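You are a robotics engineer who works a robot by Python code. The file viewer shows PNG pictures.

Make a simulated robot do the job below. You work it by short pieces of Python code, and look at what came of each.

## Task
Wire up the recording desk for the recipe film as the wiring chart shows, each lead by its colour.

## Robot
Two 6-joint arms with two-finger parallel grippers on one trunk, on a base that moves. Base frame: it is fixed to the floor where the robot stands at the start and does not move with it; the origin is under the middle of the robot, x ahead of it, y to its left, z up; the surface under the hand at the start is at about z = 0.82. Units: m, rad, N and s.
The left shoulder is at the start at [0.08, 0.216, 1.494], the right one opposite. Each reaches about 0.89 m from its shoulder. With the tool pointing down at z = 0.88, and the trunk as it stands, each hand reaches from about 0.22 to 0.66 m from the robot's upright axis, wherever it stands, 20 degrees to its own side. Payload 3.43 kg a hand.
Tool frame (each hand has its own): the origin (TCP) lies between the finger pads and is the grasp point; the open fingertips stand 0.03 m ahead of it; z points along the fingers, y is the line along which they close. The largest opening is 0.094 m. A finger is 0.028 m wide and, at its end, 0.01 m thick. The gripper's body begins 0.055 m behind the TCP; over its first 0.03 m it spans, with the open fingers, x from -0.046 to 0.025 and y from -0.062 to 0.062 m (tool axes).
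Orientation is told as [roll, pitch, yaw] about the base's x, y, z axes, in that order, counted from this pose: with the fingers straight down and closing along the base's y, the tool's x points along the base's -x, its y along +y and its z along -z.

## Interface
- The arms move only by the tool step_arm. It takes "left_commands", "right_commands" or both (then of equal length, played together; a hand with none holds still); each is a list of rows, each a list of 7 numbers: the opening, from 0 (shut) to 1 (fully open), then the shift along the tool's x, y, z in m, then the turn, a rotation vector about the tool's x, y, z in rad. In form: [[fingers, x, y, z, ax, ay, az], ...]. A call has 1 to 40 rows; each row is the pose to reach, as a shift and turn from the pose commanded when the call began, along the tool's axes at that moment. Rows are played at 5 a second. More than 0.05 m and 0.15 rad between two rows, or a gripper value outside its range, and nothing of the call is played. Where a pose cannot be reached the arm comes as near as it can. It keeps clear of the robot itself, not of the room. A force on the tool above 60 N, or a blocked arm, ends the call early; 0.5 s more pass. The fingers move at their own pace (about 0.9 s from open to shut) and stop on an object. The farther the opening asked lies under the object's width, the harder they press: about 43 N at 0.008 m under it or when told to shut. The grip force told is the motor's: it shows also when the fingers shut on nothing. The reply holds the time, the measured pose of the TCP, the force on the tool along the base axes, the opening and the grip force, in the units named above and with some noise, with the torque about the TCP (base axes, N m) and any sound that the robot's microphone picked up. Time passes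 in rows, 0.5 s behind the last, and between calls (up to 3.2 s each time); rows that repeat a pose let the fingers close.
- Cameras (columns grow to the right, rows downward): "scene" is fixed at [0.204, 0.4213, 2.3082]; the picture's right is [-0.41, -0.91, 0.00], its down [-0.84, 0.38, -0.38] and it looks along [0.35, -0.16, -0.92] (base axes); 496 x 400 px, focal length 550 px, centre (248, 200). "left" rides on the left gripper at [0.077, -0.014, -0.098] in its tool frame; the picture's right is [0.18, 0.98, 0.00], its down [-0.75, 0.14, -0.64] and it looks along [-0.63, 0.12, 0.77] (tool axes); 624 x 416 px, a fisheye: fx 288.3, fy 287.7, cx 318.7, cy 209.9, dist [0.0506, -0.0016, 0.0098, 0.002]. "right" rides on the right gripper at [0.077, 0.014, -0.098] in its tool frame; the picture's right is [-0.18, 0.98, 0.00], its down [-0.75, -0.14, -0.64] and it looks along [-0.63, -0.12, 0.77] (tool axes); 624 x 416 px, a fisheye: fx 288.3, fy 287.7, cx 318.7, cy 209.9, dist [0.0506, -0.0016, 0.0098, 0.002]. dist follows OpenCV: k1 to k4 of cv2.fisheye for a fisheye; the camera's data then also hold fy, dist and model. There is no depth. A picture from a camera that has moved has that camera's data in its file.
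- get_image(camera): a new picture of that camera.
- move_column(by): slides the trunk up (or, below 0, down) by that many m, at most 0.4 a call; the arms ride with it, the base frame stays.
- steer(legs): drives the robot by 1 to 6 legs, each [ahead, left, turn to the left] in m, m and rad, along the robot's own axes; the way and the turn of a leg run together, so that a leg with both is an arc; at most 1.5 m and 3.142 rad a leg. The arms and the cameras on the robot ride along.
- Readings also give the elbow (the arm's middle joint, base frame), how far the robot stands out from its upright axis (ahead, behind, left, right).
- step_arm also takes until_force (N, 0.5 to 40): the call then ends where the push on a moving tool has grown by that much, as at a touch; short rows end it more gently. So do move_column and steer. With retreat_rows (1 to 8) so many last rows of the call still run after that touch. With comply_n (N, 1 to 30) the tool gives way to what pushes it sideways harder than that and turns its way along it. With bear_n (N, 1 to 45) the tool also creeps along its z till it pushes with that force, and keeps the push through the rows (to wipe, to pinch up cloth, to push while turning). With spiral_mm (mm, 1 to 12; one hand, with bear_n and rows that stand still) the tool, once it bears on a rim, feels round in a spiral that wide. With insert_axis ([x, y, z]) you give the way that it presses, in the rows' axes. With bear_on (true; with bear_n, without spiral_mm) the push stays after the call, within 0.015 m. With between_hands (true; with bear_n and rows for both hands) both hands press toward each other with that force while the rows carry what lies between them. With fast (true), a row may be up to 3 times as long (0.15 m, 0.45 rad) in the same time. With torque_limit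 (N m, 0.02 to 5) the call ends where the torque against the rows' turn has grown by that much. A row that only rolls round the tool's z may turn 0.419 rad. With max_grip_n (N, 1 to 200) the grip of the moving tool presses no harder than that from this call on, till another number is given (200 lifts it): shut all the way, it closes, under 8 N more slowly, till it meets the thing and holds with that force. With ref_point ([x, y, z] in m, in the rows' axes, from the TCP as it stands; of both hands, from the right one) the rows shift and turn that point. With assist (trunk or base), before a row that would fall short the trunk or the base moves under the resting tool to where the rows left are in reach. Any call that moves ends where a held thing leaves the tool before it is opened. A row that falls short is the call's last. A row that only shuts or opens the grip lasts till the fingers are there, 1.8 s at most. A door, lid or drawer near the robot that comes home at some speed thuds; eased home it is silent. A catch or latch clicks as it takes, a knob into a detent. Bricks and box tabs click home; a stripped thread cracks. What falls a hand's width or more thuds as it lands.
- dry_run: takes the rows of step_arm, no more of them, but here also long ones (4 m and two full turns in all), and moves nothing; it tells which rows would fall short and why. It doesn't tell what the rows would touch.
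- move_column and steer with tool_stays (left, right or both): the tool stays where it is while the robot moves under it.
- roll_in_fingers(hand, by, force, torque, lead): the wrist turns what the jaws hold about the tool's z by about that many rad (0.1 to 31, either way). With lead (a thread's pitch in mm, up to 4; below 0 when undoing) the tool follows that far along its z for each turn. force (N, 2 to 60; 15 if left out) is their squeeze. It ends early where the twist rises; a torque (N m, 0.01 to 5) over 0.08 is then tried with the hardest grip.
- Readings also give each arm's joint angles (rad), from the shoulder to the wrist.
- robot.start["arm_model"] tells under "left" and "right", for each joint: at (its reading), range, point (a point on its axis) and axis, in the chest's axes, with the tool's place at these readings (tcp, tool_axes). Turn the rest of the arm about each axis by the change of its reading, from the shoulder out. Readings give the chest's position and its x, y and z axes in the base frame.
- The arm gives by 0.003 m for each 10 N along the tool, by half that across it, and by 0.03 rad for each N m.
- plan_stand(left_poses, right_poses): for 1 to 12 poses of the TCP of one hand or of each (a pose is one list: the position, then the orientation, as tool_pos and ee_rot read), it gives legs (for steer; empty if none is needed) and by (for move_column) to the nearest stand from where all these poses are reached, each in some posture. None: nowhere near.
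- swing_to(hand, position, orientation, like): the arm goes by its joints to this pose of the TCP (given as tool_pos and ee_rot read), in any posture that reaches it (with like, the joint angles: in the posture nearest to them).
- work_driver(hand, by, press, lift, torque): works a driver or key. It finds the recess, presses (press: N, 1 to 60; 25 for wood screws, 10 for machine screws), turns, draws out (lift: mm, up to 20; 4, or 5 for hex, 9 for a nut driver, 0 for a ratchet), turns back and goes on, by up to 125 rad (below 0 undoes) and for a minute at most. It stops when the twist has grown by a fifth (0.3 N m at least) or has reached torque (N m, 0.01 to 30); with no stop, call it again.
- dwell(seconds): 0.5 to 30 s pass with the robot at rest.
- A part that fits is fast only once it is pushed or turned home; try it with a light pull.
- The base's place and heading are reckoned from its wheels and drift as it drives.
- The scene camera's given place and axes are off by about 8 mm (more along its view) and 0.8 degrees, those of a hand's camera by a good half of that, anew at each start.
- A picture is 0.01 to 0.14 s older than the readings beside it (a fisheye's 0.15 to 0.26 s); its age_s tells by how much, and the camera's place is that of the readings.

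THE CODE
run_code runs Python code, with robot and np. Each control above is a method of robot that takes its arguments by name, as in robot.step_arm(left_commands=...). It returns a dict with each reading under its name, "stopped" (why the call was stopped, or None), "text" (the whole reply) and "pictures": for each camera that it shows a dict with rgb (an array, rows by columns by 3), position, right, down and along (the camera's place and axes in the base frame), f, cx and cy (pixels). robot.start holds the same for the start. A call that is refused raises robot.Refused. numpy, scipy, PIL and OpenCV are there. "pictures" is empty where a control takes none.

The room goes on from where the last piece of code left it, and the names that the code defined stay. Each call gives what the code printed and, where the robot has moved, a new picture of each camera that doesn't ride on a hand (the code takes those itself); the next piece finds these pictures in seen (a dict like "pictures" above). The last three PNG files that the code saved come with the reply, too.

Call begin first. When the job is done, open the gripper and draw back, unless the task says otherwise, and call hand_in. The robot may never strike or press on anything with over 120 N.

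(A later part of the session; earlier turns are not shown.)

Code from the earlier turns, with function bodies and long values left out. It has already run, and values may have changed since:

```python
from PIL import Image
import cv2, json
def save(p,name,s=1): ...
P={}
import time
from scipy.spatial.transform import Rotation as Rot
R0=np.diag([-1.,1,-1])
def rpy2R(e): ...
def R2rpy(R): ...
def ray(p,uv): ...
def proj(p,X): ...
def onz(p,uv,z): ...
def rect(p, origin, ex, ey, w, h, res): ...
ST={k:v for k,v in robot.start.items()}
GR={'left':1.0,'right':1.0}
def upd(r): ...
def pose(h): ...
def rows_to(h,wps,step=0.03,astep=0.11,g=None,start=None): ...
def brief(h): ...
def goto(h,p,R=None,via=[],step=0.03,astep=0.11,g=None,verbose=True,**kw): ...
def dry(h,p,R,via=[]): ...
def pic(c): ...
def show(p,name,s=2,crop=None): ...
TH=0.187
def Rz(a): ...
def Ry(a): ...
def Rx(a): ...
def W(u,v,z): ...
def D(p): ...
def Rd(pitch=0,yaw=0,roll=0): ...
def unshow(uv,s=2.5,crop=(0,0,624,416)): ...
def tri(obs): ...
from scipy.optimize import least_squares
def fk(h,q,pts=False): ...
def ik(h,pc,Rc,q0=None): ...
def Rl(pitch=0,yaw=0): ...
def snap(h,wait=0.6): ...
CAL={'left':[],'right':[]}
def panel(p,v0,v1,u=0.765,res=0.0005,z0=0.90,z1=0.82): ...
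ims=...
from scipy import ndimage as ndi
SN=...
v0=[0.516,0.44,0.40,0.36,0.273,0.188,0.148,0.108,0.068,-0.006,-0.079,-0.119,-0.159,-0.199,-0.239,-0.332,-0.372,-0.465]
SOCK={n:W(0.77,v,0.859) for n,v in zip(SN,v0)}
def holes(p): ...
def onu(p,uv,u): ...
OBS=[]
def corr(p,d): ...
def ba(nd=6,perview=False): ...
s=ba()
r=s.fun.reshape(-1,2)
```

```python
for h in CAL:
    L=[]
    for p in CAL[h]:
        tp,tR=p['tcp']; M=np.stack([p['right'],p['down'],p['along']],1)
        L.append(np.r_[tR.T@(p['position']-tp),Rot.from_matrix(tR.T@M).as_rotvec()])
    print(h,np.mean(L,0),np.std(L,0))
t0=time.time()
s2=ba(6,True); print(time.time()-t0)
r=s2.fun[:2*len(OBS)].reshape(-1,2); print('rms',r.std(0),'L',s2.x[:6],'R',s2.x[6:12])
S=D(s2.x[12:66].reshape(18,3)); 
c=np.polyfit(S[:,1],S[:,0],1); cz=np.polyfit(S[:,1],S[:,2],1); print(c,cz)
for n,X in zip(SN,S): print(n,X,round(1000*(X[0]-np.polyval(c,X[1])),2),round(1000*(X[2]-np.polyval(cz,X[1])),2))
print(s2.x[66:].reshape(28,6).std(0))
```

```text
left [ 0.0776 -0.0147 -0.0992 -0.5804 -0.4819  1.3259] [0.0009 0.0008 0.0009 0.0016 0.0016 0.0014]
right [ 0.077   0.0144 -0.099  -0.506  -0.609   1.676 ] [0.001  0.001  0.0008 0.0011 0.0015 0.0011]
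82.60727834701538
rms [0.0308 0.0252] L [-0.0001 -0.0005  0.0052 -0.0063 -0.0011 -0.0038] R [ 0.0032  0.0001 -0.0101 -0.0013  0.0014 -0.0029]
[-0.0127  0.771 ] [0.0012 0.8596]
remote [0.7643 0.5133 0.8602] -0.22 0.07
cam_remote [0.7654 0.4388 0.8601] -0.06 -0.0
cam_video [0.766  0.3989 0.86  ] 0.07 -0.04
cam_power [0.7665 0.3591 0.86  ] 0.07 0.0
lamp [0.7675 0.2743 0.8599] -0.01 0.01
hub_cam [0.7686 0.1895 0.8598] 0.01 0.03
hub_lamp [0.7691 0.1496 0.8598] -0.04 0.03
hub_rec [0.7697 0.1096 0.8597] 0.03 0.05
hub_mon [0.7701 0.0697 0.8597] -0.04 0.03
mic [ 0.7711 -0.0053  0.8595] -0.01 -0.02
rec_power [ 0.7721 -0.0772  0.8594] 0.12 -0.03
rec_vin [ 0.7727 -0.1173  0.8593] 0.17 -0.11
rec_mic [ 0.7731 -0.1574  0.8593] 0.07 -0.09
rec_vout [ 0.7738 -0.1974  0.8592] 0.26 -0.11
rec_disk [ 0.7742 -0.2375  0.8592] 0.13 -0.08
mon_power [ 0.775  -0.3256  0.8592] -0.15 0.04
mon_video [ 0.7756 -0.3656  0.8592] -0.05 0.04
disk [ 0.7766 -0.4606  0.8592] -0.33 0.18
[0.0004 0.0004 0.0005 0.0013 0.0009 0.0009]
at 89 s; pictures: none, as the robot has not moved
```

```python
MV={n:x[1] for n,x in zip(SN,S)}
def camM(p):
    M=np.stack([p['right'],p['down'],p['along']],1); U_,_,Vt=np.linalg.svd(M); return U_@Vt
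def withpose(p,pos,M):
    q=dict(p); q['position']=np.array(pos); q['right'],q['down'],q['along']=M.T; return q
NOM={}
for h in CAL:
    L=np.array([np.r_[p['tcp'][1].T@(p['position']-p['tcp'][0]),Rot.from_matrix(p['tcp'][1].T@camM(p)).as_rotvec()] for p in CAL[h]])
    NOM[h]=(L[:,:3].mean(0),Rot.from_rotvec(L[:,3:].mean(0)).as_matrix())
VO={}
for h,i,n,uv in OBS: VO.setdefault((h,i),[]).append((MV[n],uv))
VO={k:(np.array([a for a,b in v]),np.array([b for a,b in v])) for k,v in VO.items()}
def blend(h,p,w):
    # w=1: the camera's own reading; 0: the tool reading
    tp,tR=p['tcp']; pos=tp+tR@NOM[h][0]; M=tR@NOM[h][1]
    rv=Rot.from_matrix(M.T@camM(p)).as_rotvec()
    return withpose(p,pos+(p['position']-pos)*w,M@Rot.from_rotvec(rv*w).as_matrix())
def mapX(vs,m):
    return (Rz(TH)@np.stack([m[0]+m[1]*vs,vs+m[2],m[3]+0*vs])).T
for w in [0,0.25,0.5,0.75,1]:
    cams={k:blend(k[0],CAL[k[0]][k[1]],w) for k in VO}
    def res(x):
        return np.concatenate([((proj(corr(cams[k],x[:6] if k[0]=='left' else x[6:12]),mapX(VO[k][0],x[12:]))-VO[k][1])/np.sqrt(len(VO[k][0]))).ravel() for k in VO])
    s=least_squares(res,np.r_[np.zeros(12),0.771,-0.0127,0,0.8596],x_scale=0.001)
    print(w,np.sqrt((s.fun**2).sum()/28/2),s.x)
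```

```text
0 0.659756230862059 [-0.0002 -0.0005  0.0055 -0.0041 -0.0007 -0.0042  0.003   0.0002 -0.0102 -0.0003  0.0015 -0.0032  0.771  -0.0116  0.0001  0.8592]
0.25 0.5118212055057477 [-0.     -0.0005  0.0054 -0.0042 -0.0011 -0.0043  0.003  -0.0002 -0.0102 -0.002   0.0019 -0.003   0.771  -0.0118  0.0001  0.8593]
0.5 0.45492504674399936 [ 0.0002 -0.0005  0.0053 -0.0043 -0.0014 -0.0043  0.003  -0.0007 -0.0103 -0.0037  0.0023 -0.0029  0.7709 -0.0119  0.0002  0.8593]
0.75 0.5198628456521742 [ 0.0003 -0.0005  0.0052 -0.0043 -0.0018 -0.0043  0.003  -0.0011 -0.0103 -0.0054  0.0027 -0.0028  0.7708 -0.012   0.0003  0.8594]
1 0.6721959396187447 [ 0.0005 -0.0005  0.0052 -0.0044 -0.0021 -0.0044  0.0029 -0.0015 -0.0104 -0.0071  0.0031 -0.0026  0.7707 -0.0121  0.0004  0.8594]
at 89 s; pictures: none, as the robot has not moved
```

```python
w=0.5
cams={k:blend(k[0],CAL[k[0]][k[1]],w) for k in VO}
s=least_squares(res,np.r_[np.zeros(12),0.771,-0.0127,0,0.8596],x_scale=0.001)
MOUNT={}
for h,d in (('left',s.x[:6]),('right',s.x[6:12])):
    MOUNT[h]=(NOM[h][0]+NOM[h][1]@d[:3],NOM[h][1]@Rot.from_rotvec(d[3:]).as_matrix()); print(h,MOUNT[h][0])
ORG=Rz(0.187)@np.array([-0.0001,-0.009,0]); TH=0.1989; UP=0.771; ZS=0.8593
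def W(u,v,z): return ORG+Rz(TH)@np.array([u,v,z],float)
def Wv(u,v,z): return Rz(TH)@np.array([u,v,z],float)
def D(p): return (Rz(-TH)@(np.array(p,float)-ORG).T).T
def Dv(p): return (Rz(-TH)@np.array(p,float).T).T
def meas(h): return np.array(ST[h+'_tool_pos'],float), rpy2R(ST[h+'_ee_rot'])
EST={h:meas(h) for h in GR}
def pose(h): return EST[h]
def mix(a,b,k):
    rv=Rot.from_matrix(b[1]@a[1].T).as_rotvec()
    return a[0]+k*(b[0]-a[0]), Rot.from_rotvec(k*rv).as_matrix()@a[1]
def pdiff(a,b): return np.r_[1000*Dv(a[0]-b[0]),1000*Dv(Rot.from_matrix(a[1]@b[1].T).as_rotvec())].round(1)
KF=0.2
def settle_est(h,pred):
    m=meas(h)
    if pred is None or ST['stopped'] or np.linalg.norm(m[0]-pred[0])>0.005 or np.linalg.norm(pdiff(m,pred)[3:])>25: EST[h]=m
    else: EST[h]=mix(pred,m,KF)
def brief(h):
    p,R=meas(h); e=Rot.from_matrix(Rz(-TH)@R@R0.T).as_euler('xyz')
    print(h,'t',ST['time'],'uvz',D(p),'rpy',e.round(3),'F',Dv(ST[h+'_ft_force']).round(1),'w',ST[h+'_width'],'gf',ST[h+'_gripper_force'],'stop',ST['stopped'],{k:v for k,v in ST.items() if 'sound' in k or 'heard' in k})
def call(fn,**kw):
    for k in [k for k in ST if 'sound' in k or 'heard' in k]: del ST[k]
    return upd(fn(**kw))
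def goto(h,p,R=None,via=[],step=0.03,astep=0.11,g=None,verbose=True,hold=0,**kw):
    if g is not None: GR[h]=g
    if R is None: R=pose(h)[1] if not via or via[-1][1] is None else via[-1][1]
    rows=rows_to(h,list(via)+[(p,R)],step,astep)
    rows+= [rows[-1]]*hold
    assert len(rows)<=40,len(rows)
    r=call(robot.step_arm,**{h+'_commands':rows},**kw)
    settle_est(h,(np.array(p,float),R))
    if verbose or ST['stopped']: brief(h)
    return r
def camat(h,p,tp):
    return withpose(p,tp[0]+tp[1]@MOUNT[h][0],tp[1]@MOUNT[h][1])
def pic(c):
    r=robot.get_image(camera=c); 
    st=ST['stopped']; upd(r); ST['stopped']=st
    p=r['pictures'][c]
    if c=='scene': return p
    M=camM(p); R2=M@NOM[c][1].T; t2=(p['position']-R2@NOM[c][0],R2)
    p['read']=mix(meas(c),t2,0.5); p['cmd']=EST[c]
    p['tcp']=mix(p['read'],EST[c],0.5); p['h']=c
    return camat(c,p,p['tcp'])
def locate(p,sp=0.0015,sr=0.003,tol=0.008,verbose=True,skip=()):
    """tool pose as the sockets show it"""
    h=p['h']; H=holes(p); X=onu(p,H[:,:2],UP); vs=np.array([MV[n] for n in SN]); ob=[]
    for x,hh in zip(X,H):
        k=np.argmin(np.abs(vs-x[1]))
        if abs(x[1]-vs[k])<tol and abs(x[2]-ZS)<tol and SN[k] not in skip: ob.append((SN[k],hh[:2]))
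    if not ob: print('no holes'); return p['tcp'],0
    Xs=np.array([W(UP,MV[n],ZS) for n,_ in ob]); uv=np.array([b for _,b in ob]); t0=p['tcp']
    def tp(x): return t0[0]+x[:3],Rot.from_rotvec(x[3:]).as_matrix()@t0[1]
    def f(x): return np.r_[((proj(camat(h,p,tp(x)),Xs)-uv)/0.1).ravel(),x[:3]/sp,x[3:]/sr]
    s=least_squares(f,np.zeros(6),x_scale=0.001,loss='soft_l1',f_scale=2)
    if verbose: print('  located by',[n for n,_ in ob],'res px',(0.1*np.abs(s.fun[:-6]).max()).round(2),'shift',pdiff(tp(s.x),t0))
    return tp(s.x),len(ob)
KF=0.0
for (u,v,z) in [(0.69,-0.16,0.91),(0.70,-0.16,0.90),(0.70,-0.159,0.90),(0.70,-0.158,0.90),(0.70,-0.158,0.901),(0.70,-0.158,0.902),(0.70,-0.16,0.90),(0.68,-0.10,0.92),(0.70,-0.16,0.90)]:
    goto('right',W(u,v,z),Rd(-0.4),verbose=False); p=snap('right'); t,n=locate(p,verbose=False)
    print(n,'seen-cmd',pdiff(t,p['cmd']),'read-cmd',pdiff(meas('right'),p['cmd']),'blend-cmd',pdiff(p['read'],p['cmd']))
KF=0.2
```

```text
left [ 0.0747 -0.014  -0.0948]
right [ 0.0835  0.0186 -0.1065]
9 seen-cmd [-0.6  0.5  0.3 -8.4 -0.6 -0.4] read-cmd [-0.1  0.7  0.4 -6.4 -2.   1.4] blend-cmd [-0.5  0.4  0.2 -6.8 -1.7  1. ]
9 seen-cmd [-0.5  0.4  0.4 -8.3 -0.5 -0.4] read-cmd [-0.2 -0.3  0.8 -6.4 -2.   1.4] blend-cmd [-0.4 -0.5  0.5 -6.9 -1.4  0.3]
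9 seen-cmd [-0.9  0.8  0.3 -8.4 -0.7 -0.3] read-cmd [-0.8  0.7  0.7 -6.4 -2.   1.4] blend-cmd [-0.5  1.   0.3 -6.6 -2.   1.3]
9 seen-cmd [-1.4  0.4 -0.4 -8.5 -0.8 -0.4] read-cmd [-1.7 -0.7 -0.9 -8.3 -2.   0.6] blend-cmd [-1.5 -0.3 -0.9 -7.4 -2.2 -0. ]
9 seen-cmd [-1.2  0.5 -0.6 -8.3 -0.4 -0.3] read-cmd [-1.   0.   0.1 -6.4 -2.   1.4] blend-cmd [-1.  -0.2 -0.4 -6.8 -1.7  0.4]
9 seen-cmd [-1.   0.5 -0.8 -8.3 -0.4 -0.4] read-cmd [-0.1 -1.  -1.  -6.4 -2.   1.4] blend-cmd [-0.5 -0.1 -1.  -6.6 -1.6  0.7]
9 seen-cmd [-0.5  0.3 -1.  -8.3 -0.3 -0.5] read-cmd [ 0.3 -1.1 -1.2 -6.4 -2.   1.4] blend-cmd [ 0.3 -0.9 -1.2 -7.4 -1.4  0.3]
10 seen-cmd [-1.2  1.3 -0.8 -8.8 -0.4 -0.9] read-cmd [-1.1  1.4 -1.3 -8.3 -2.   0.6] blend-cmd [-1.2  1.3 -1.1 -8.  -1.7 -0.2]
9 seen-cmd [-0.3  0.2 -0.1 -8.3 -0.8 -0.3] read-cmd [-1.7 -0.3 -0.5 -6.4 -2.   0.4] blend-cmd [-1.1  0.3 -0.6 -7.3 -1.8  0.7]
at 101 s; pictures: scene
```

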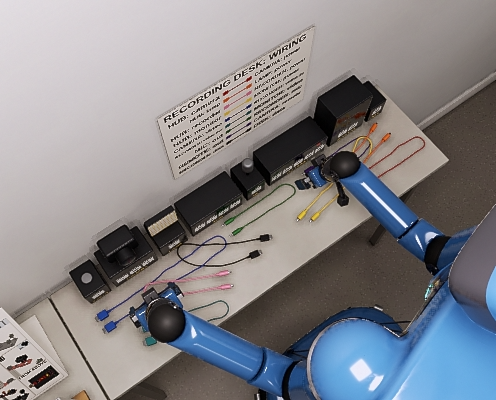

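```python
def patch(p,n,res=0.0001,w=0.04,hh=0.026):
    return rect(p,W(UP,MV[n]+w/2,ZS+hh/2),Wv(0,-1,0),[0,0,-1],w+1e-9,hh+1e-9,res)
def loccam(p,**k):
    t,n=locate(p,**k); q=camat(p['h'],p,t); q['tcp']=t; return q
goto('right',W(0.735,-0.205,0.875),Rd(-0.6),g=1.0); p=snap('right'); q=loccam(p)
im1=np.hstack([patch(q,n) for n in ['rec_mic','rec_vout','rec_disk']])
goto('right',W(0.735,-0.10,0.875),Rd(-0.6),via=[(W(0.72,-0.15,0.89),Rd(-0.6))]); p=snap('right'); q=loccam(p)
im2=np.hstack([patch(q,n) for n in ['rec_power','rec_vin','rec_mic']])
Image.fromarray(np.vstack([im1,im2])).save('a.png')
goto('right',W(0.62,-0.33,1.0),Rd(-0.5),via=[(W(0.68,-0.12,0.93),Rd(-0.6))])
def top(p,u1,v1,du,dv,z=0.825,res=0.0005):
    return rect(p,W(u1,v1,z),Wv(0,-1,0),Wv(-1,0,0),dv+1e-9,du+1e-9,res)
goto('left',W(0.585,0.44,0.90),Rd(-0.3,-1.57),via=[(W(0.6,0.46,0.97),Rd(-0.4,-1.57))])
p=snap('left'); show(p,'b.png',2.5); P['teal']=p
```

```text
right t 102.0 uvz [ 0.7352 -0.2036  0.876 ] rpy [-0.009 -0.602  0.005] F [ 0.5  0.5 -0.1] w 0.0941 gf 0.1 stop None {}
  located by ['mic', 'rec_power', 'rec_vout', 'mon_power', 'mon_video', 'disk'] res px 0.14 shift [-0.8 -0.2  1.1 -3.6 -0.   0.5]
right t 104.3 uvz [ 0.7364 -0.0996  0.8753] rpy [-0.011 -0.599  0.007] F [-0.1  0.2  0.6] w 0.0941 gf 0.0 stop None {}
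  located by ['hub_rec', 'hub_mon', 'mic', 'rec_power', 'rec_vin', 'rec_disk', 'mon_power', 'mon_video', 'disk'] res px 0.18 shift [-0.3 -0.3  0.9 -3.6 -0.  -0.6]
right t 107.9 uvz [ 0.6211 -0.3311  0.9984] rpy [-0.002 -0.507  0.   ] F [-0.6 -0.9 -0.5] w 0.0941 gf 0.1 stop None {}
left t 110.9 uvz [0.6071 0.4509 0.9775] rpy [ 0.015 -0.42  -1.281] F [-0.3 -0.3 -0.4] w 0.094 gf 0.0 stop None {}
at 111 s; pictures: scene, a.png, b.png
```

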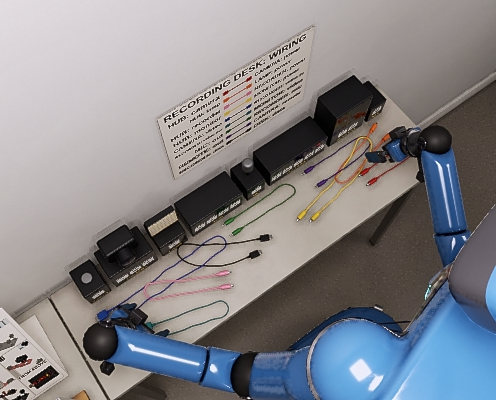

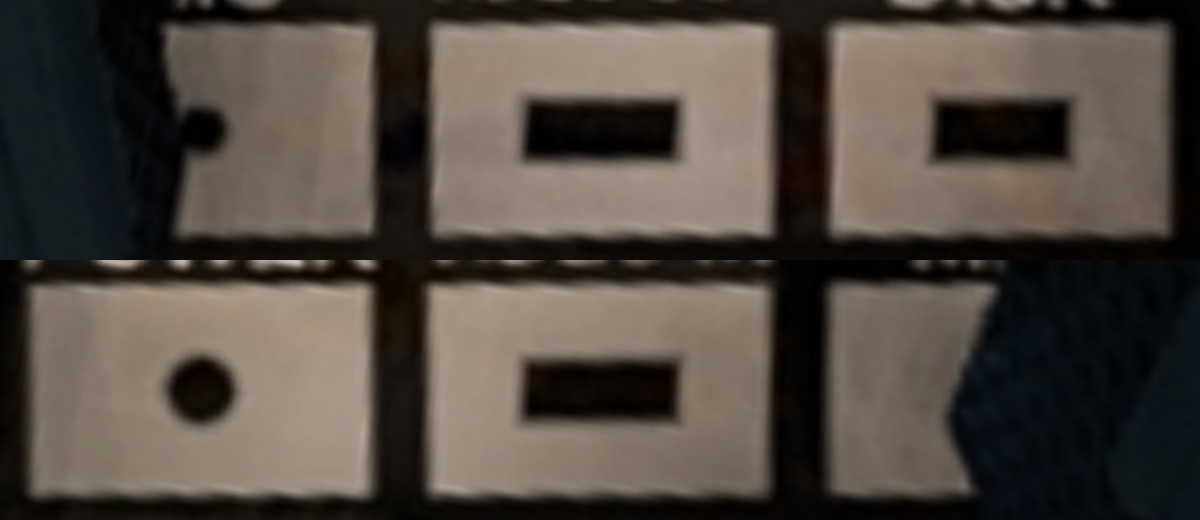

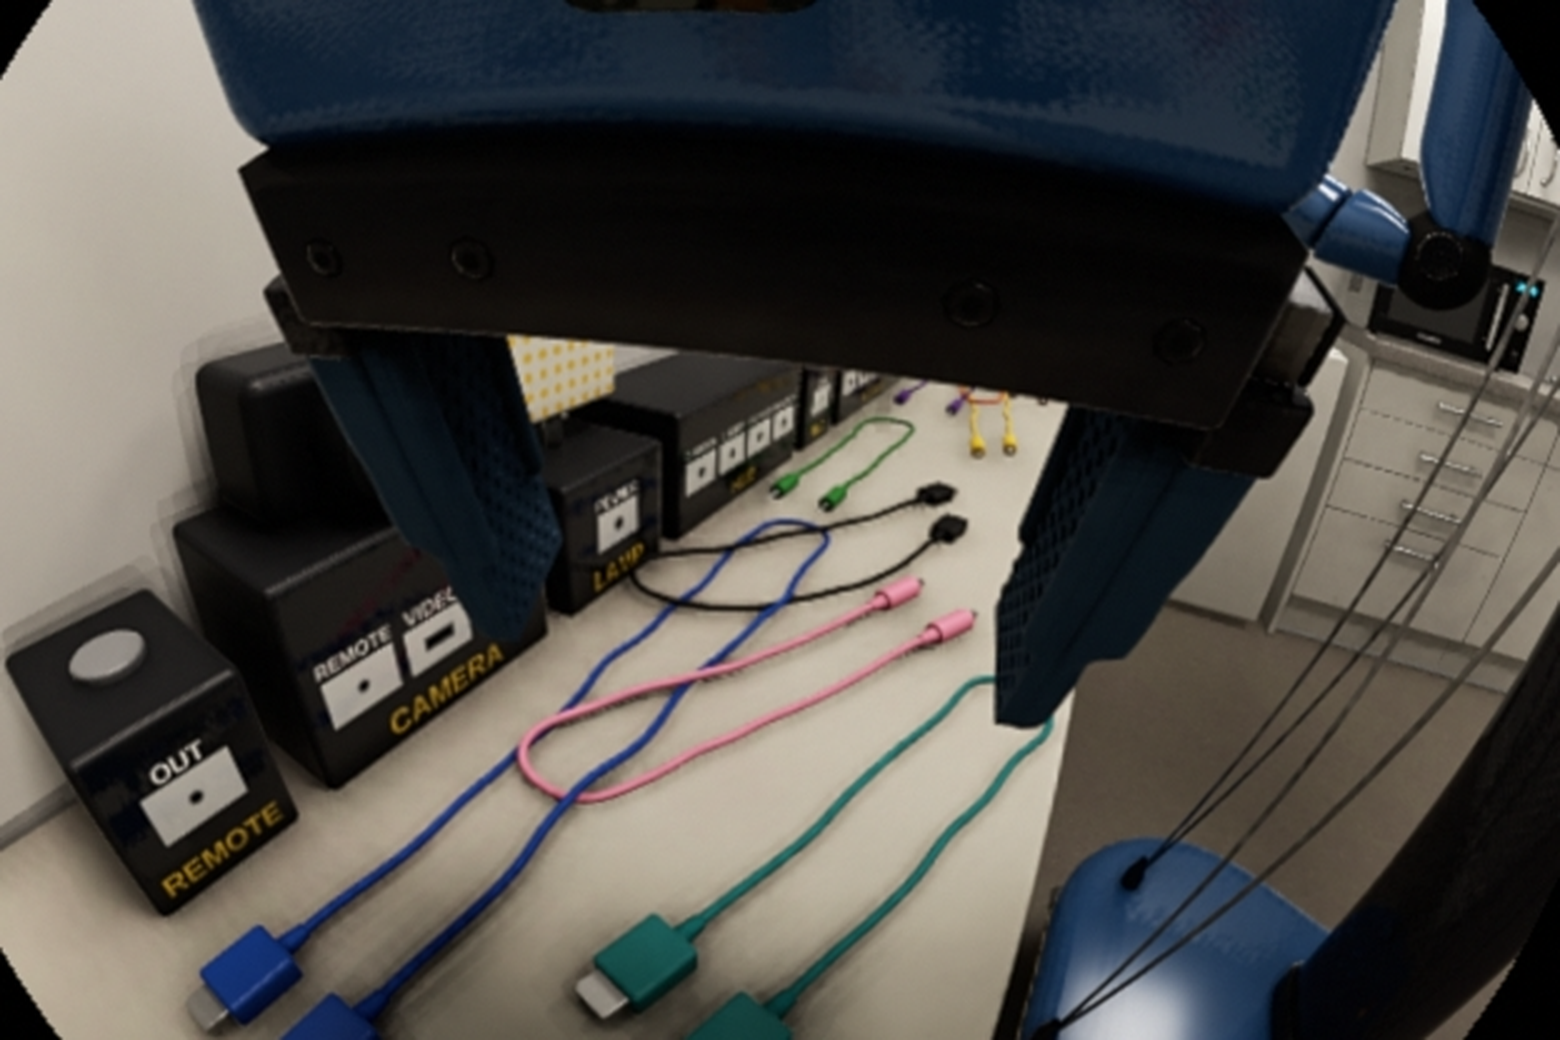

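```python
print(dry('left',W(0.585,0.44,0.90),Rd(-0.3,-1.57)))
def reach(h,rows):
    t=robot.dry_run(**{h+'_commands':rows})['text']
    return 'every row is in reach' in t, t
_goto=goto
def goto(h,p,R=None,via=[],step=0.03,astep=0.11,check=True,**kw):
    if R is None: R=pose(h)[1] if not via or via[-1][1] is None else via[-1][1]
    if check:
        ok,t=reach(h,rows_to(h,list(via)+[(p,R)],max(step,0.03),astep))
        if not ok: raise RuntimeError(t)
    return _goto(h,p,R,via,step,astep,**kw)
goto('left',W(0.60,0.42,0.98),Rd(-0.4,0))
for h in CAL:
    for p in CAL[h]:
        if 'h' not in p:
            p['h']=h; M=camM(p); R2=M@NOM[h][1].T; p['tcp']=mix(p['tcp'],(p['position']-R2@NOM[h][0],R2),0.5)
            p.update(camat(h,p,p['tcp'])); p.update(loccam(p,verbose=False))
a=top(CAL['left'][13],0.78,0.33,0.26,0.35,res=0.00025,z=0.824)
Image.fromarray(a).save('a.png')
a=top(CAL['right'][13],0.78,0.0,0.26,0.35,res=0.00025,z=0.824)
Image.fromarray(a).save('b.png')
```

```text
every row is in reach
left t 114.3 uvz [0.5988 0.419  0.982 ] rpy [ 0.007 -0.404  0.002] F [ 0.2 -0.5  0.1] w 0.094 gf 0.1 stop None {}
at 114 s; pictures: scene, a.png, b.png
```

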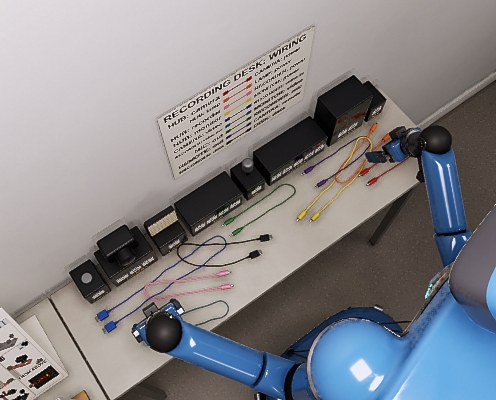

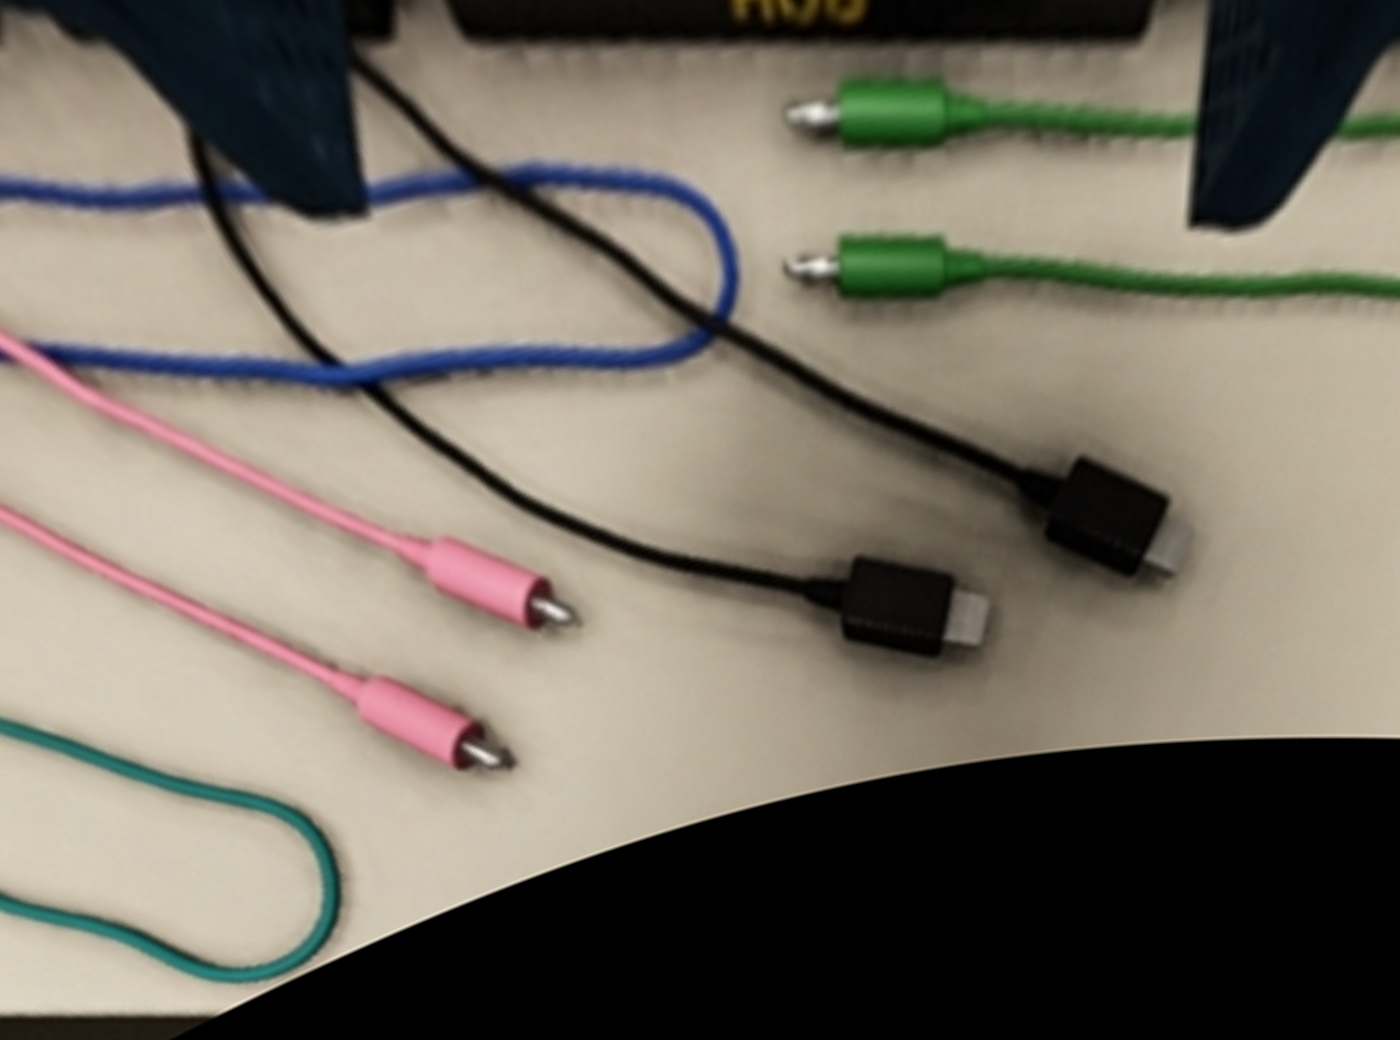

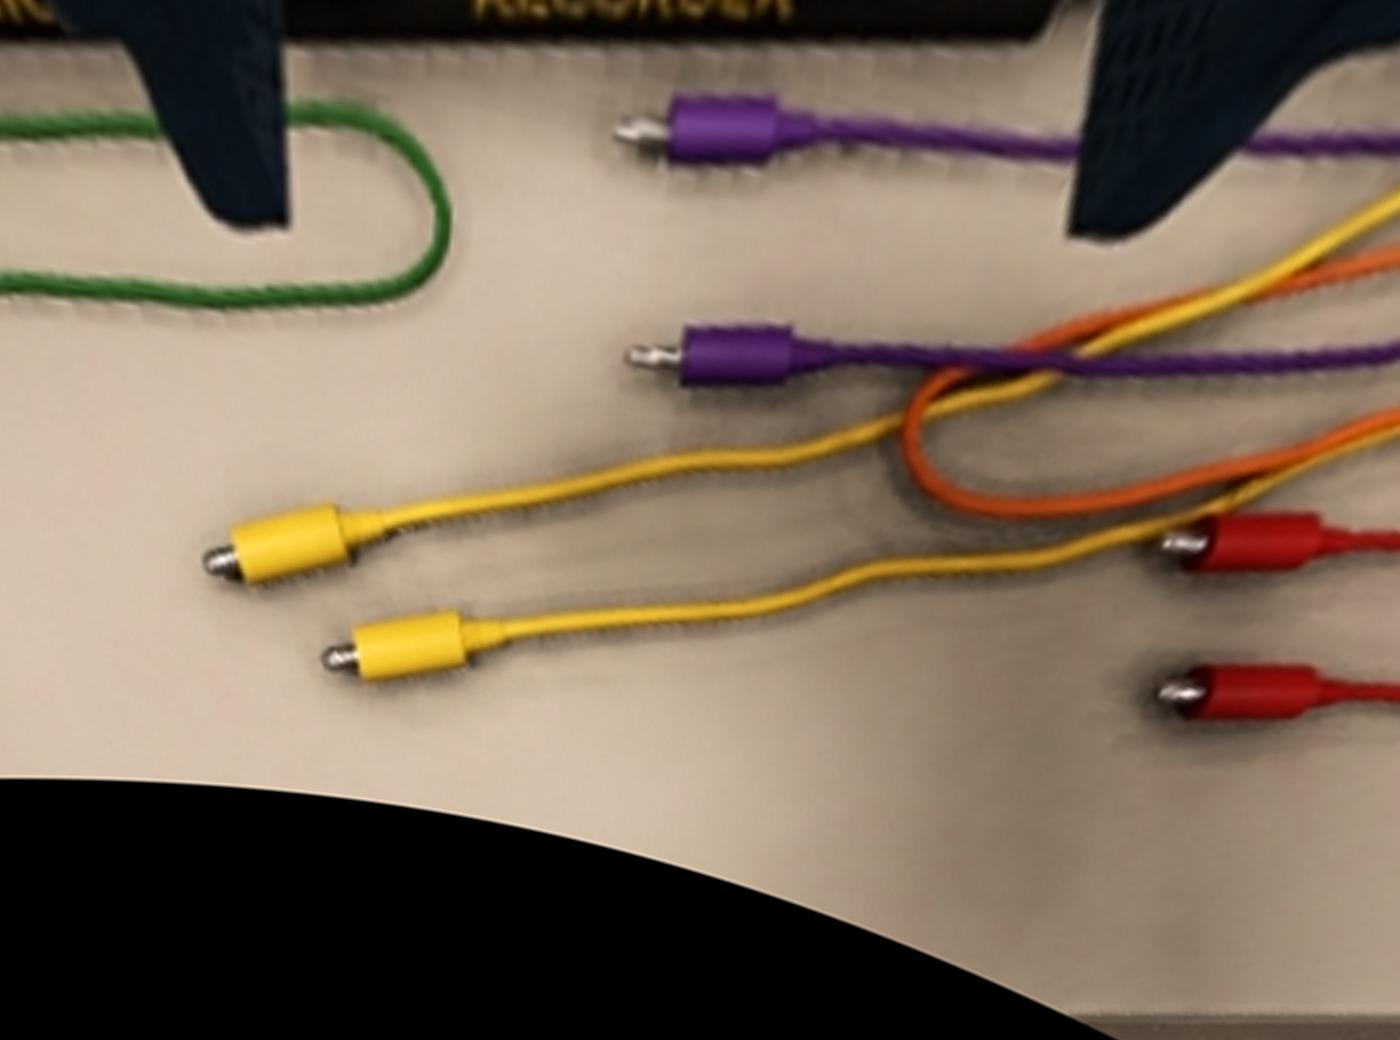

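```python
def grip(h,g,n=2,**kw):
    GR[h]=g
    r=call(robot.step_arm,**{h+'_commands':[[g,0,0,0,0,0,0]]*n},**kw)
    return r
goto('left',W(0.62,0.10,0.90),Rd(-0.4,0),g=0.15)
goto('right',W(0.62,-0.10,0.93),Rd(-0.8,1.45),via=[(W(0.62,-0.25,0.95),Rd(-0.5,0.5))])
p=snap('right'); show(p,'a.png',2.5); P['side']=p
tp,tR=pose('left')
im=rect(p,tp+tR@np.array([0.11,-0.007,-0.15]),-tR[:,0],tR[:,2],0.19,0.20,0.0002)
for z in np.arange(-0.14,0.05,0.01): cv2.line(im,(0,int((z+0.15)/0.0002)),(15 if abs(z)>1e-6 else 950,int((z+0.15)/0.0002)),(255,0,0),1)
cv2.line(im,(550,0),(550,1000),(255,0,0),1)
Image.fromarray(im).save('b.png')
```

```text
left t 117.3 uvz [0.6194 0.0974 0.8985] rpy [ 0.005 -0.399  0.002] F [ 0.6 -0.   0.5] w 0.0139 gf 0.0 stop None {}
right t 120.9 uvz [ 0.6194 -0.1014  0.9297] rpy [-0.004 -0.804  1.453] F [ 1.3  0.9 -0.5] w 0.0941 gf 0.0 stop None {}
at 122 s; pictures: scene, a.png, b.png
```

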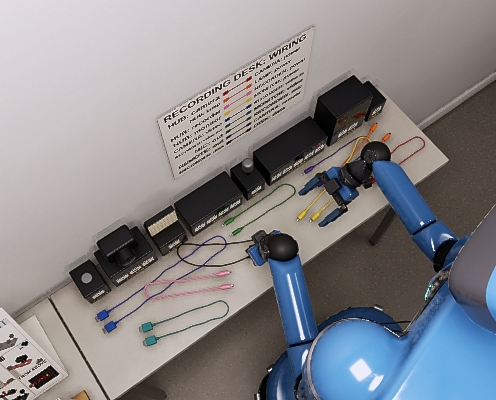

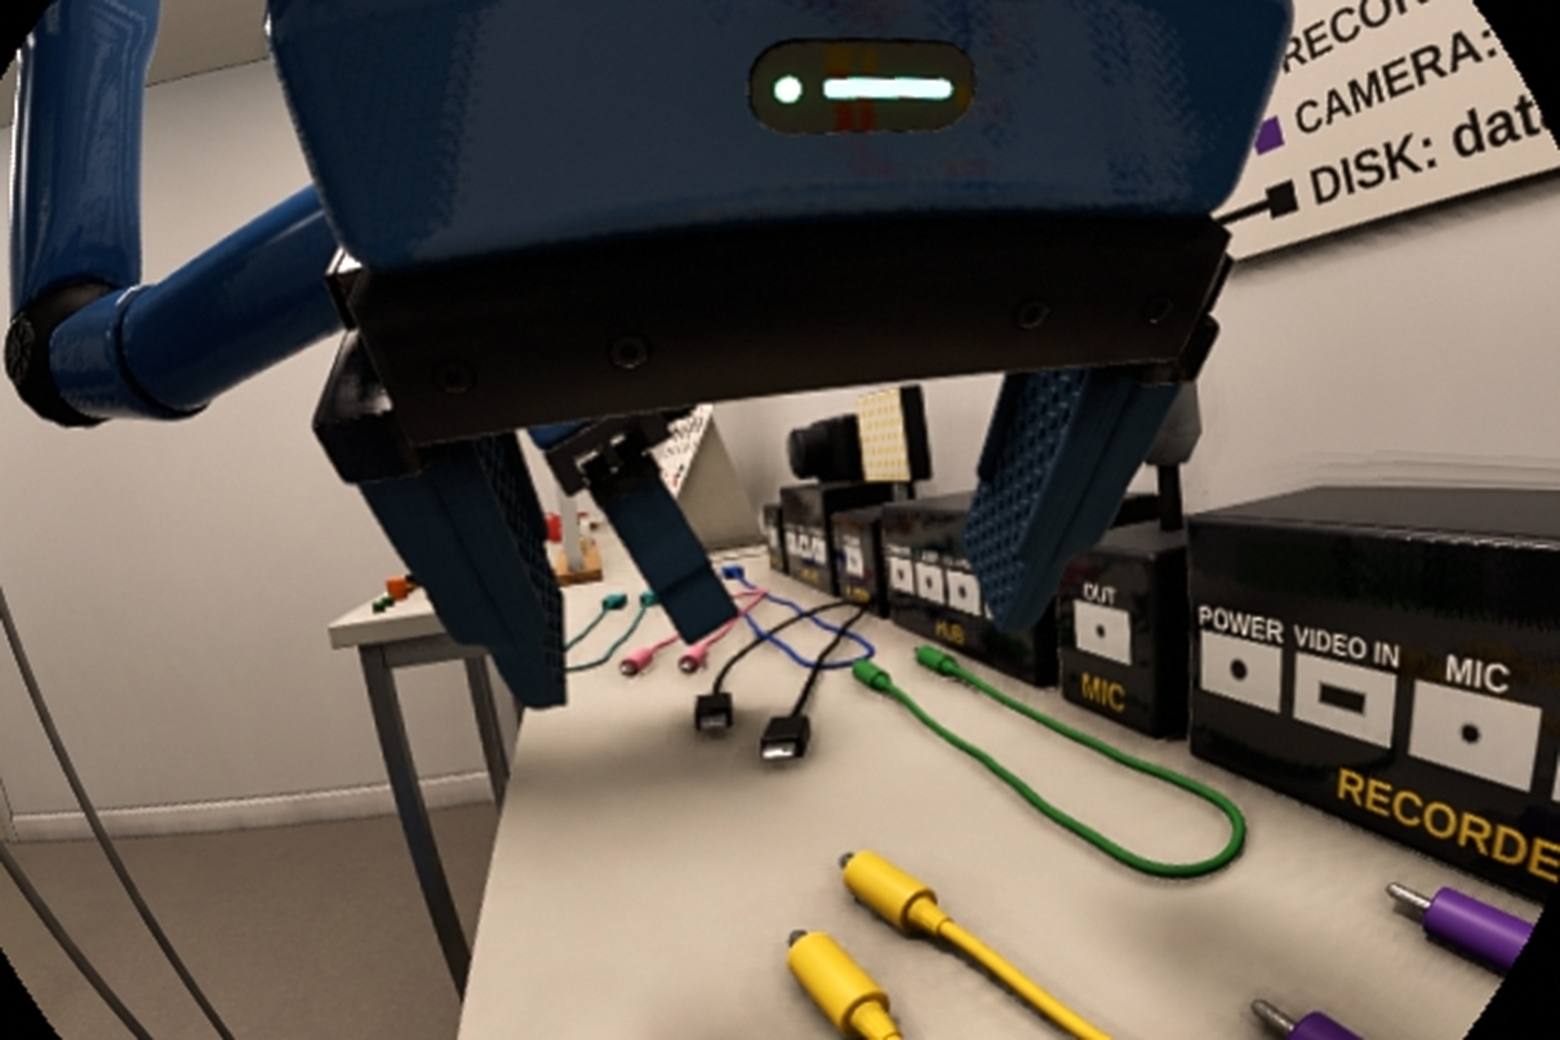

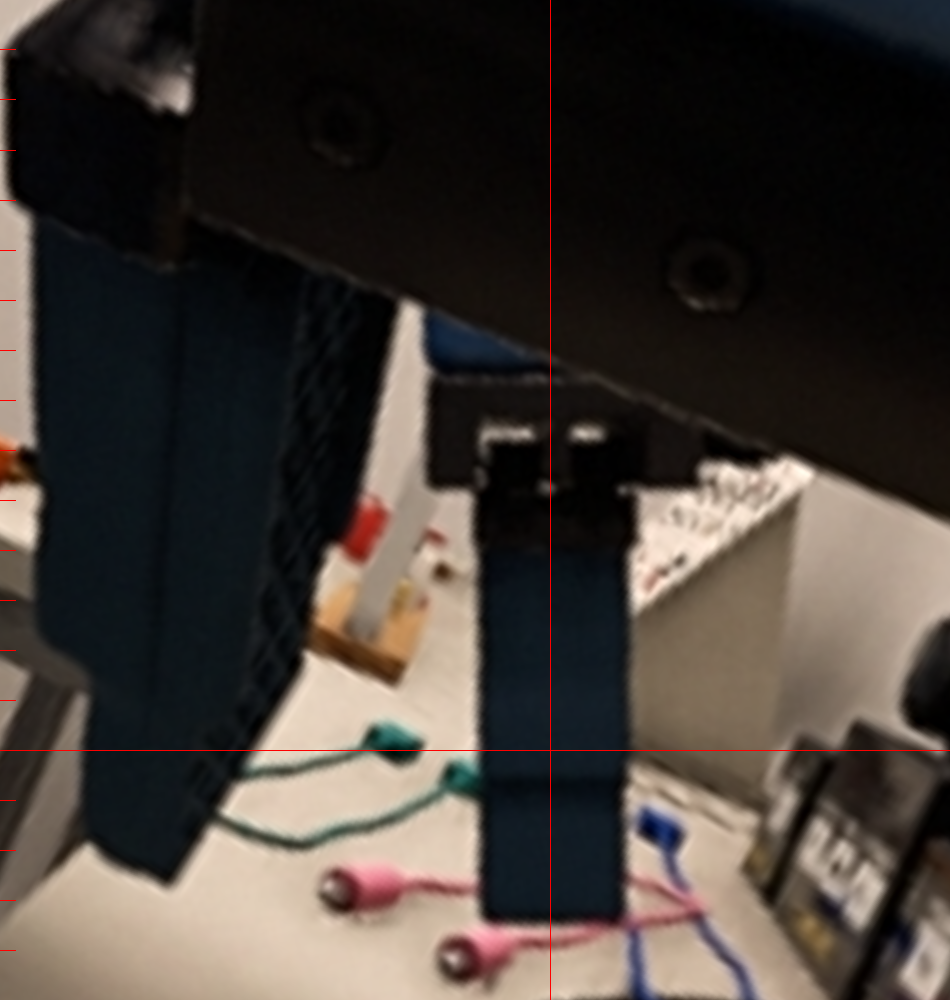

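```python
def toolplane(p,x=0.014,res=0.0002):
    tp,tR=p['tcp']
    im=rect(p,tp+tR@np.array([x,0.09,-0.06]),-tR[:,1],tR[:,2],0.18+1e-9,0.10+1e-9,res)
    im=(255*(im/255.)**0.6).astype(np.uint8)
    for y in np.arange(-0.08,0.081,0.01): cv2.line(im,(int(round((0.09-y)/res)),480 if abs(y)>1e-6 else 0),(int(round((0.09-y)/res)),500),(255,0,0),1)
    for z in np.arange(-0.05,0.04,0.01): cv2.line(im,(0,int(round((z+0.06)/res))),(20 if abs(z-0.03)>1e-6 else 900,int(round((z+0.06)/res))),(255,0,0),1)
    return im
pl=snap('left')
Image.fromarray(np.vstack([np.hstack([toolplane(CAL['left'][5]),toolplane(pl)]),np.hstack([toolplane(CAL['right'][5]),toolplane(P['side'])])])).save('a.png')
goto('right',W(0.62,-0.30,0.98),Rd(-0.5,0.3))
goto('left',W(0.59,0.0,0.87),Rd(-0.4,0))
r=goto('left',W(0.59,0.0,0.845),Rd(-0.4,0),step=0.002,until_force=3); print(r['text'])
goto('left',W(0.59,0.0,0.89),Rd(-0.4,0))
```

```text
right t 124.7 uvz [ 0.6194 -0.3017  0.9791] rpy [ 0.002 -0.504  0.297] F [0.5 0.2 1.6] w 0.0941 gf 0.0 stop None {}
left t 126.1 uvz [0.5912 0.0001 0.8701] rpy [ 0.005 -0.396 -0.004] F [-0.5  0.1  0.6] w 0.0139 gf 0.0 stop None {}
left t 128.6 uvz [ 0.5896 -0.0004  0.8538] rpy [ 0.003 -0.396 -0.006] F [-0.5 -0.1  0.7] w 0.0139 gf 0.1 stop stopped in row 10 (left hand): the force on the tool changed by as much as was asked; the commanded pose now lies on the row's line, as far along as the tool got {}
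time: 128.6
left_tool_pos: [0.5796, 0.1072, 0.8538]
left_ee_rot: [0.003, -0.396, 0.193]
left_ft_force: [-0.5, -0.2, 0.7]
left_moment: [-0.01, -0.02, 0.01]
left_width: 0.0139
left_gripper_force: 0.1
left_joint angles: [-0.689, -0.024, 0.0, 1.588, -0.265, -1.267, 0.738]
left_elbow: [0.2247, 0.2409, 1.0788]
right_tool_pos: [0.6687, -0.1828, 0.9802]
right_ee_rot: [-0.001, -0.498, 0.499]
right_ft_force: [1.2, -0.5, -0.9]
right_moment: [0.01, -0.02, 0.01]
right_width: 0.0941
right_gripper_force: 0.1
right_joint angles: [0.394, -0.105, 0.0, 2.044, 0.318, -1.545, -0.651]
right_elbow: [0.2778, -0.167, 1.0792]
left joints allow a turn about the tool's z of: [3.665, -2.269]
trunk travel left (down, up): [-0.776, 0.064]
robot x, y, heading: [0.1601, 0.031, 0.186]
stands out: [0.501, 0.371, 0.338, 0.388]
chest position: [0.1603, 0.0307, 1.4442]
chest axes: [[0.9825, 0.1864, -0.0001], [-0.1864, 0.9825, 0.0], [0.0001, 0.0, 1.0]]
stopped in row 10 (left hand): the force on the tool changed by as much as was asked; the commanded pose now lies on the row's line, as far along as the tool got
left t 129.4 uvz [ 0.5892 -0.0001  0.8899] rpy [-0.003 -0.403  0.005] F [-0.8 -0.  -0.4] w 0.0139 gf 0.0 stop None {}
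at 129 s; pictures: scene, a.png
```

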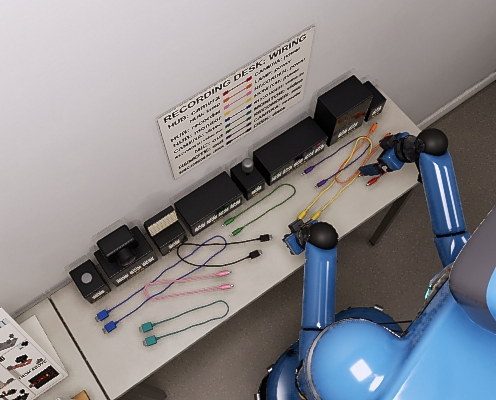

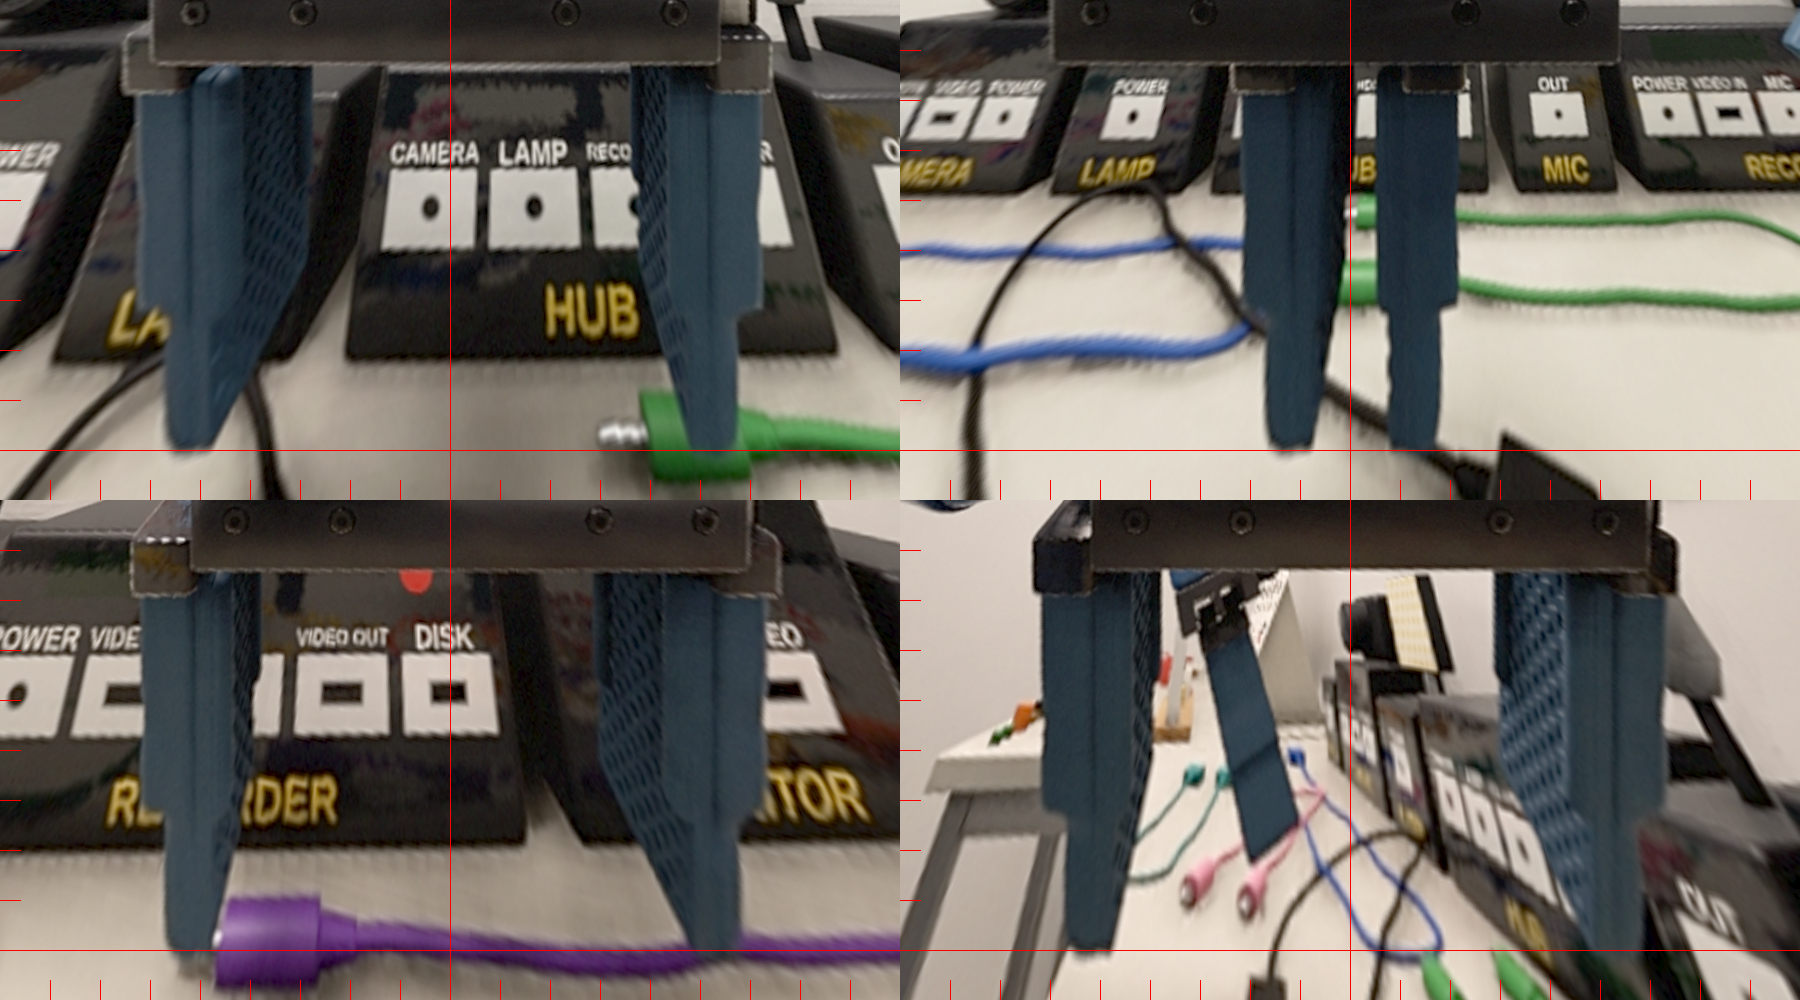

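```python
from scipy.optimize import minimize
ZD=0.8197
MOUNT['right']=(MOUNT['right'][0]+np.array([0,0.0005,0]),MOUNT['right'][1])
KIND={'jack':dict(L=0.025,w=0.011,h=0.011,pin=0.014,pw=0.0035,ph=0.0035,round=True),
      'barrel':dict(L=0.025,w=0.013,h=0.013,pin=0.010,pw=0.0055,ph=0.0055,round=True),
      'usb':dict(L=0.024,w=0.018,h=0.010,pin=0.012,pw=0.012,ph=0.0045,round=False),
      'hdmi':dict(L=0.024,w=0.022,h=0.011,pin=0.009,pw=0.014,ph=0.0045,round=False)}
CK=dict(red='barrel',orange='barrel',pink='barrel',yellow='barrel',green='jack',purple='jack',blue='hdmi',teal='hdmi',black='usb')
def sect(x,w,h,rnd):
    if rnd:
        a=np.linspace(0,2*np.pi,24,endpoint=False); return np.stack([x+0*a,w/2*np.cos(a),h/2*np.sin(a)],1)
    e=0.0006
    return np.array([[x,sy*(w/2-a),sz*(h/2-b)] for sy in(-1,1) for sz in(-1,1) for a,b in((e,0),(0,e))])
def parts(K):
    # plug frame: origin at the middle of the body's front face, x toward the tip, z up
    return dict(body=np.vstack([sect(0,K['w'],K['h'],K['round']),sect(-K['L'],K['w'],K['h'],K['round'])]),
                boot=np.vstack([sect(-K['L'],.0075,.0075,True),sect(-K['L']-0.011,.0055,.0055,True)]),
                pin=np.vstack([sect(0,K['pw'],K['ph'],K['round']),sect(K['pin'],K['pw'],K['ph'],K['round'])]))
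def hull(p,X): return cv2.convexHull(proj(p,X).astype(np.float32))[:,0,:]
def fillh(H,box,S):
    m=np.zeros(((box[3]-box[1])*S,(box[2]-box[0])*S),np.uint8)
    cv2.fillConvexPoly(m,np.round(((H-np.array(box[:2])+.5)*S-.5)*16).astype(np.int32),255,cv2.LINE_AA,4)
    return m.astype(np.float32)/255
def fingers(p,wd):
    tp,tR=p['tcp']; out=[]
    for s_ in(-1,1):
        for (z0,z1,y0,y1) in((0.0,0.0305,wd/2-0.0003,wd/2+0.011),(-0.055,0.003,wd/2-0.0015,wd/2+0.016)):
            out.append(np.array([tp+tR@np.array([x,s_*y,z]) for x in(-.0145,.0145) for y in(y0,y1) for z in np.linspace(z0,z1,4)]))
    return out
def colmask(a,col):
    a=a.astype(np.float32)+1; s_=a.sum(2,keepdims=True); c=a/s_; lum=s_[...,0]/3
    if col=='black': return np.clip((75-lum)/30,0,1)
    hsv=cv2.cvtColor(np.clip(a/255,0,1),cv2.COLOR_RGB2HSV); Hh,Sa=hsv[...,0],hsv[...,1]
    h0,dh,s0=dict(red=(0,14,.55),orange=(20,13,.58),pink=(348,22,.27),yellow=(46,14,.55),green=(112,40,.42),purple=(285,35,.35),blue=(226,25,.45),teal=(172,25,.42))[col]
    d=np.abs((Hh-h0+180)%360-180)
    return np.clip((dh+5-d)/10,0,1)*np.clip((Sa-s0+0.1)/0.2,0,1)*np.clip((lum-8)/10,0,1)
def plugframe(u,v,yaw,K,z=None): return W(u,v,ZD+K['h']/2 if z is None else z),Rz(TH+yaw)
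def overlay(p,fr,K,box,S=6,fing=None):
    a=np.asarray(p['rgb']).astype(np.uint8)[box[1]:box[3],box[0]:box[2]]
    im=cv2.resize(a,None,fx=S,fy=S,interpolation=cv2.INTER_CUBIC); im=(255*(im/255.)**0.75).astype(np.uint8)
    if fr is not None:
        for k,X in parts(K).items():
            H=hull(p,fr[0]+X@fr[1].T); cv2.polylines(im,[np.round((H-np.array(box[:2])+.5)*S-.5).astype(np.int32)],True,(255,255,255) if k!='pin' else (255,0,255),1)
    return np.ascontiguousarray(im[::-1,::-1])
def mkbox(c,hw=45,hh=45):
    x=int(np.clip(c[0],hw,624-hw)); y=int(np.clip(c[1],hh,416-hh)); return (x-hw,y-hh,x+hw,y+hh)
def fitplug(p,col,g,wd=None,free=(),wide=True,K=None):
    K=dict(KIND[CK[col]] if K is None else K); S=3
    fr=plugframe(*g,K); box=mkbox(proj(p,fr[0]-fr[1][:,0]*0.012)[0],60,60)
    a=np.asarray(p['rgb']).astype(np.uint8)[box[1]:box[3],box[0]:box[2]]
    m=colmask(cv2.resize(a,None,fx=S,fy=S,interpolation=cv2.INTER_CUBIC),col)
    vis=np.ones_like(m)
    if wd is not None:
        for X in fingers(p,wd): vis*=1-fillh(hull(p,X),box,S)
    def cost(x,m):
        K2=dict(K)
        for i,k in enumerate(free): K2[k]=K[k]+x[3+i]/1000
        if K2['round']: K2['h']=K2['w']
        f=plugframe(g[0]+x[0]/1000,g[1]+x[1]/1000,g[2]+x[2]/50,K2); M=0
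        for k,X in parts(K2).items():
            if k!='pin': M=np.maximum(M,fillh(hull(p,f[0]+X@f[1].T),box,S))
        return (vis*M*(1-2*m)).sum()/S/S
    x=np.zeros(3+len(free))
    if wide:
        best=min(((cost(np.r_[a_,b_,c_,x[3:]],m),a_,b_,c_) for a_ in range(-9,10,3) for b_ in range(-9,10,3) for c_ in(-10,0,10))); x[:3]=best[1:]
    for sz in(2,0.7):
        s=minimize(cost,x,args=(m,),method='Nelder-Mead',options=dict(initial_simplex=np.vstack([x,x+sz*np.eye(len(x))]),xatol=0.03,fatol=0.05,maxfev=400)); x=s.x
    for i,k in enumerate(free): K[k]+=x[3+i]/1000
    if K['round']: K['h']=K['w']
    out=(g[0]+x[0]/1000,g[1]+x[1]/1000,g[2]+x[2]/50)
    q=s.fun/cost(x,np.ones_like(m))
    print('  fit',col,np.round(out,4),'quality %.2f'%q,{k:round(K[k],4) for k in free})
    return out,overlay(p,plugframe(*out,K),K,box,4),q
ims=[]
for p,col,g in [(CAL['left'][5],'green',(0.713,0.12,1.57)),(CAL['right'][5],'purple',(0.691,-0.171,1.57)),(CAL['right'][13],'yellow',(0.641,-0.06,1.75)),(CAL['left'][13],'black',(0.626,0.093,-1.68)),(CAL['left'][1],'blue',(0.675,0.535,1.57)),(CAL['left'][13],'pink',(0.63,0.196,-2.0))]:
    o,im,q=fitplug(p,col,g,0.094,free=('L','w') if KIND[CK[col]]['round'] else ('L','w','h')); ims.append(im)
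Image.fromarray(np.vstack([np.hstack(ims[:3]),np.hstack(ims[3:])])).save('a.png')
```

```text
fit green [0.7116 0.1183 1.5734] quality 0.95 {'L': np.float64(0.0234), 'w': np.float64(0.0114)}
  fit purple [ 0.6892 -0.1702  1.5821] quality 0.88 {'L': np.float64(0.0257), 'w': np.float64(0.0113)}
  fit yellow [ 0.6396 -0.0609  1.802 ] quality 0.88 {'L': np.float64(0.0276), 'w': np.float64(0.0126)}
  fit black [ 0.6248  0.0932 -1.7748] quality 0.85 {'L': np.float64(0.0268), 'w': np.float64(0.0176), 'h': np.float64(0.0107)}
  fit blue [0.69   0.5461 1.5649] quality 1.06 {'L': np.float64(0.0239), 'w': np.float64(0.0196), 'h': np.float64(0.0103)}
  fit pink [ 0.6285  0.1961 -1.9747] quality 0.81 {'L': np.float64(0.024), 'w': np.float64(0.0127)}
at 129 s; pictures: a.png
```

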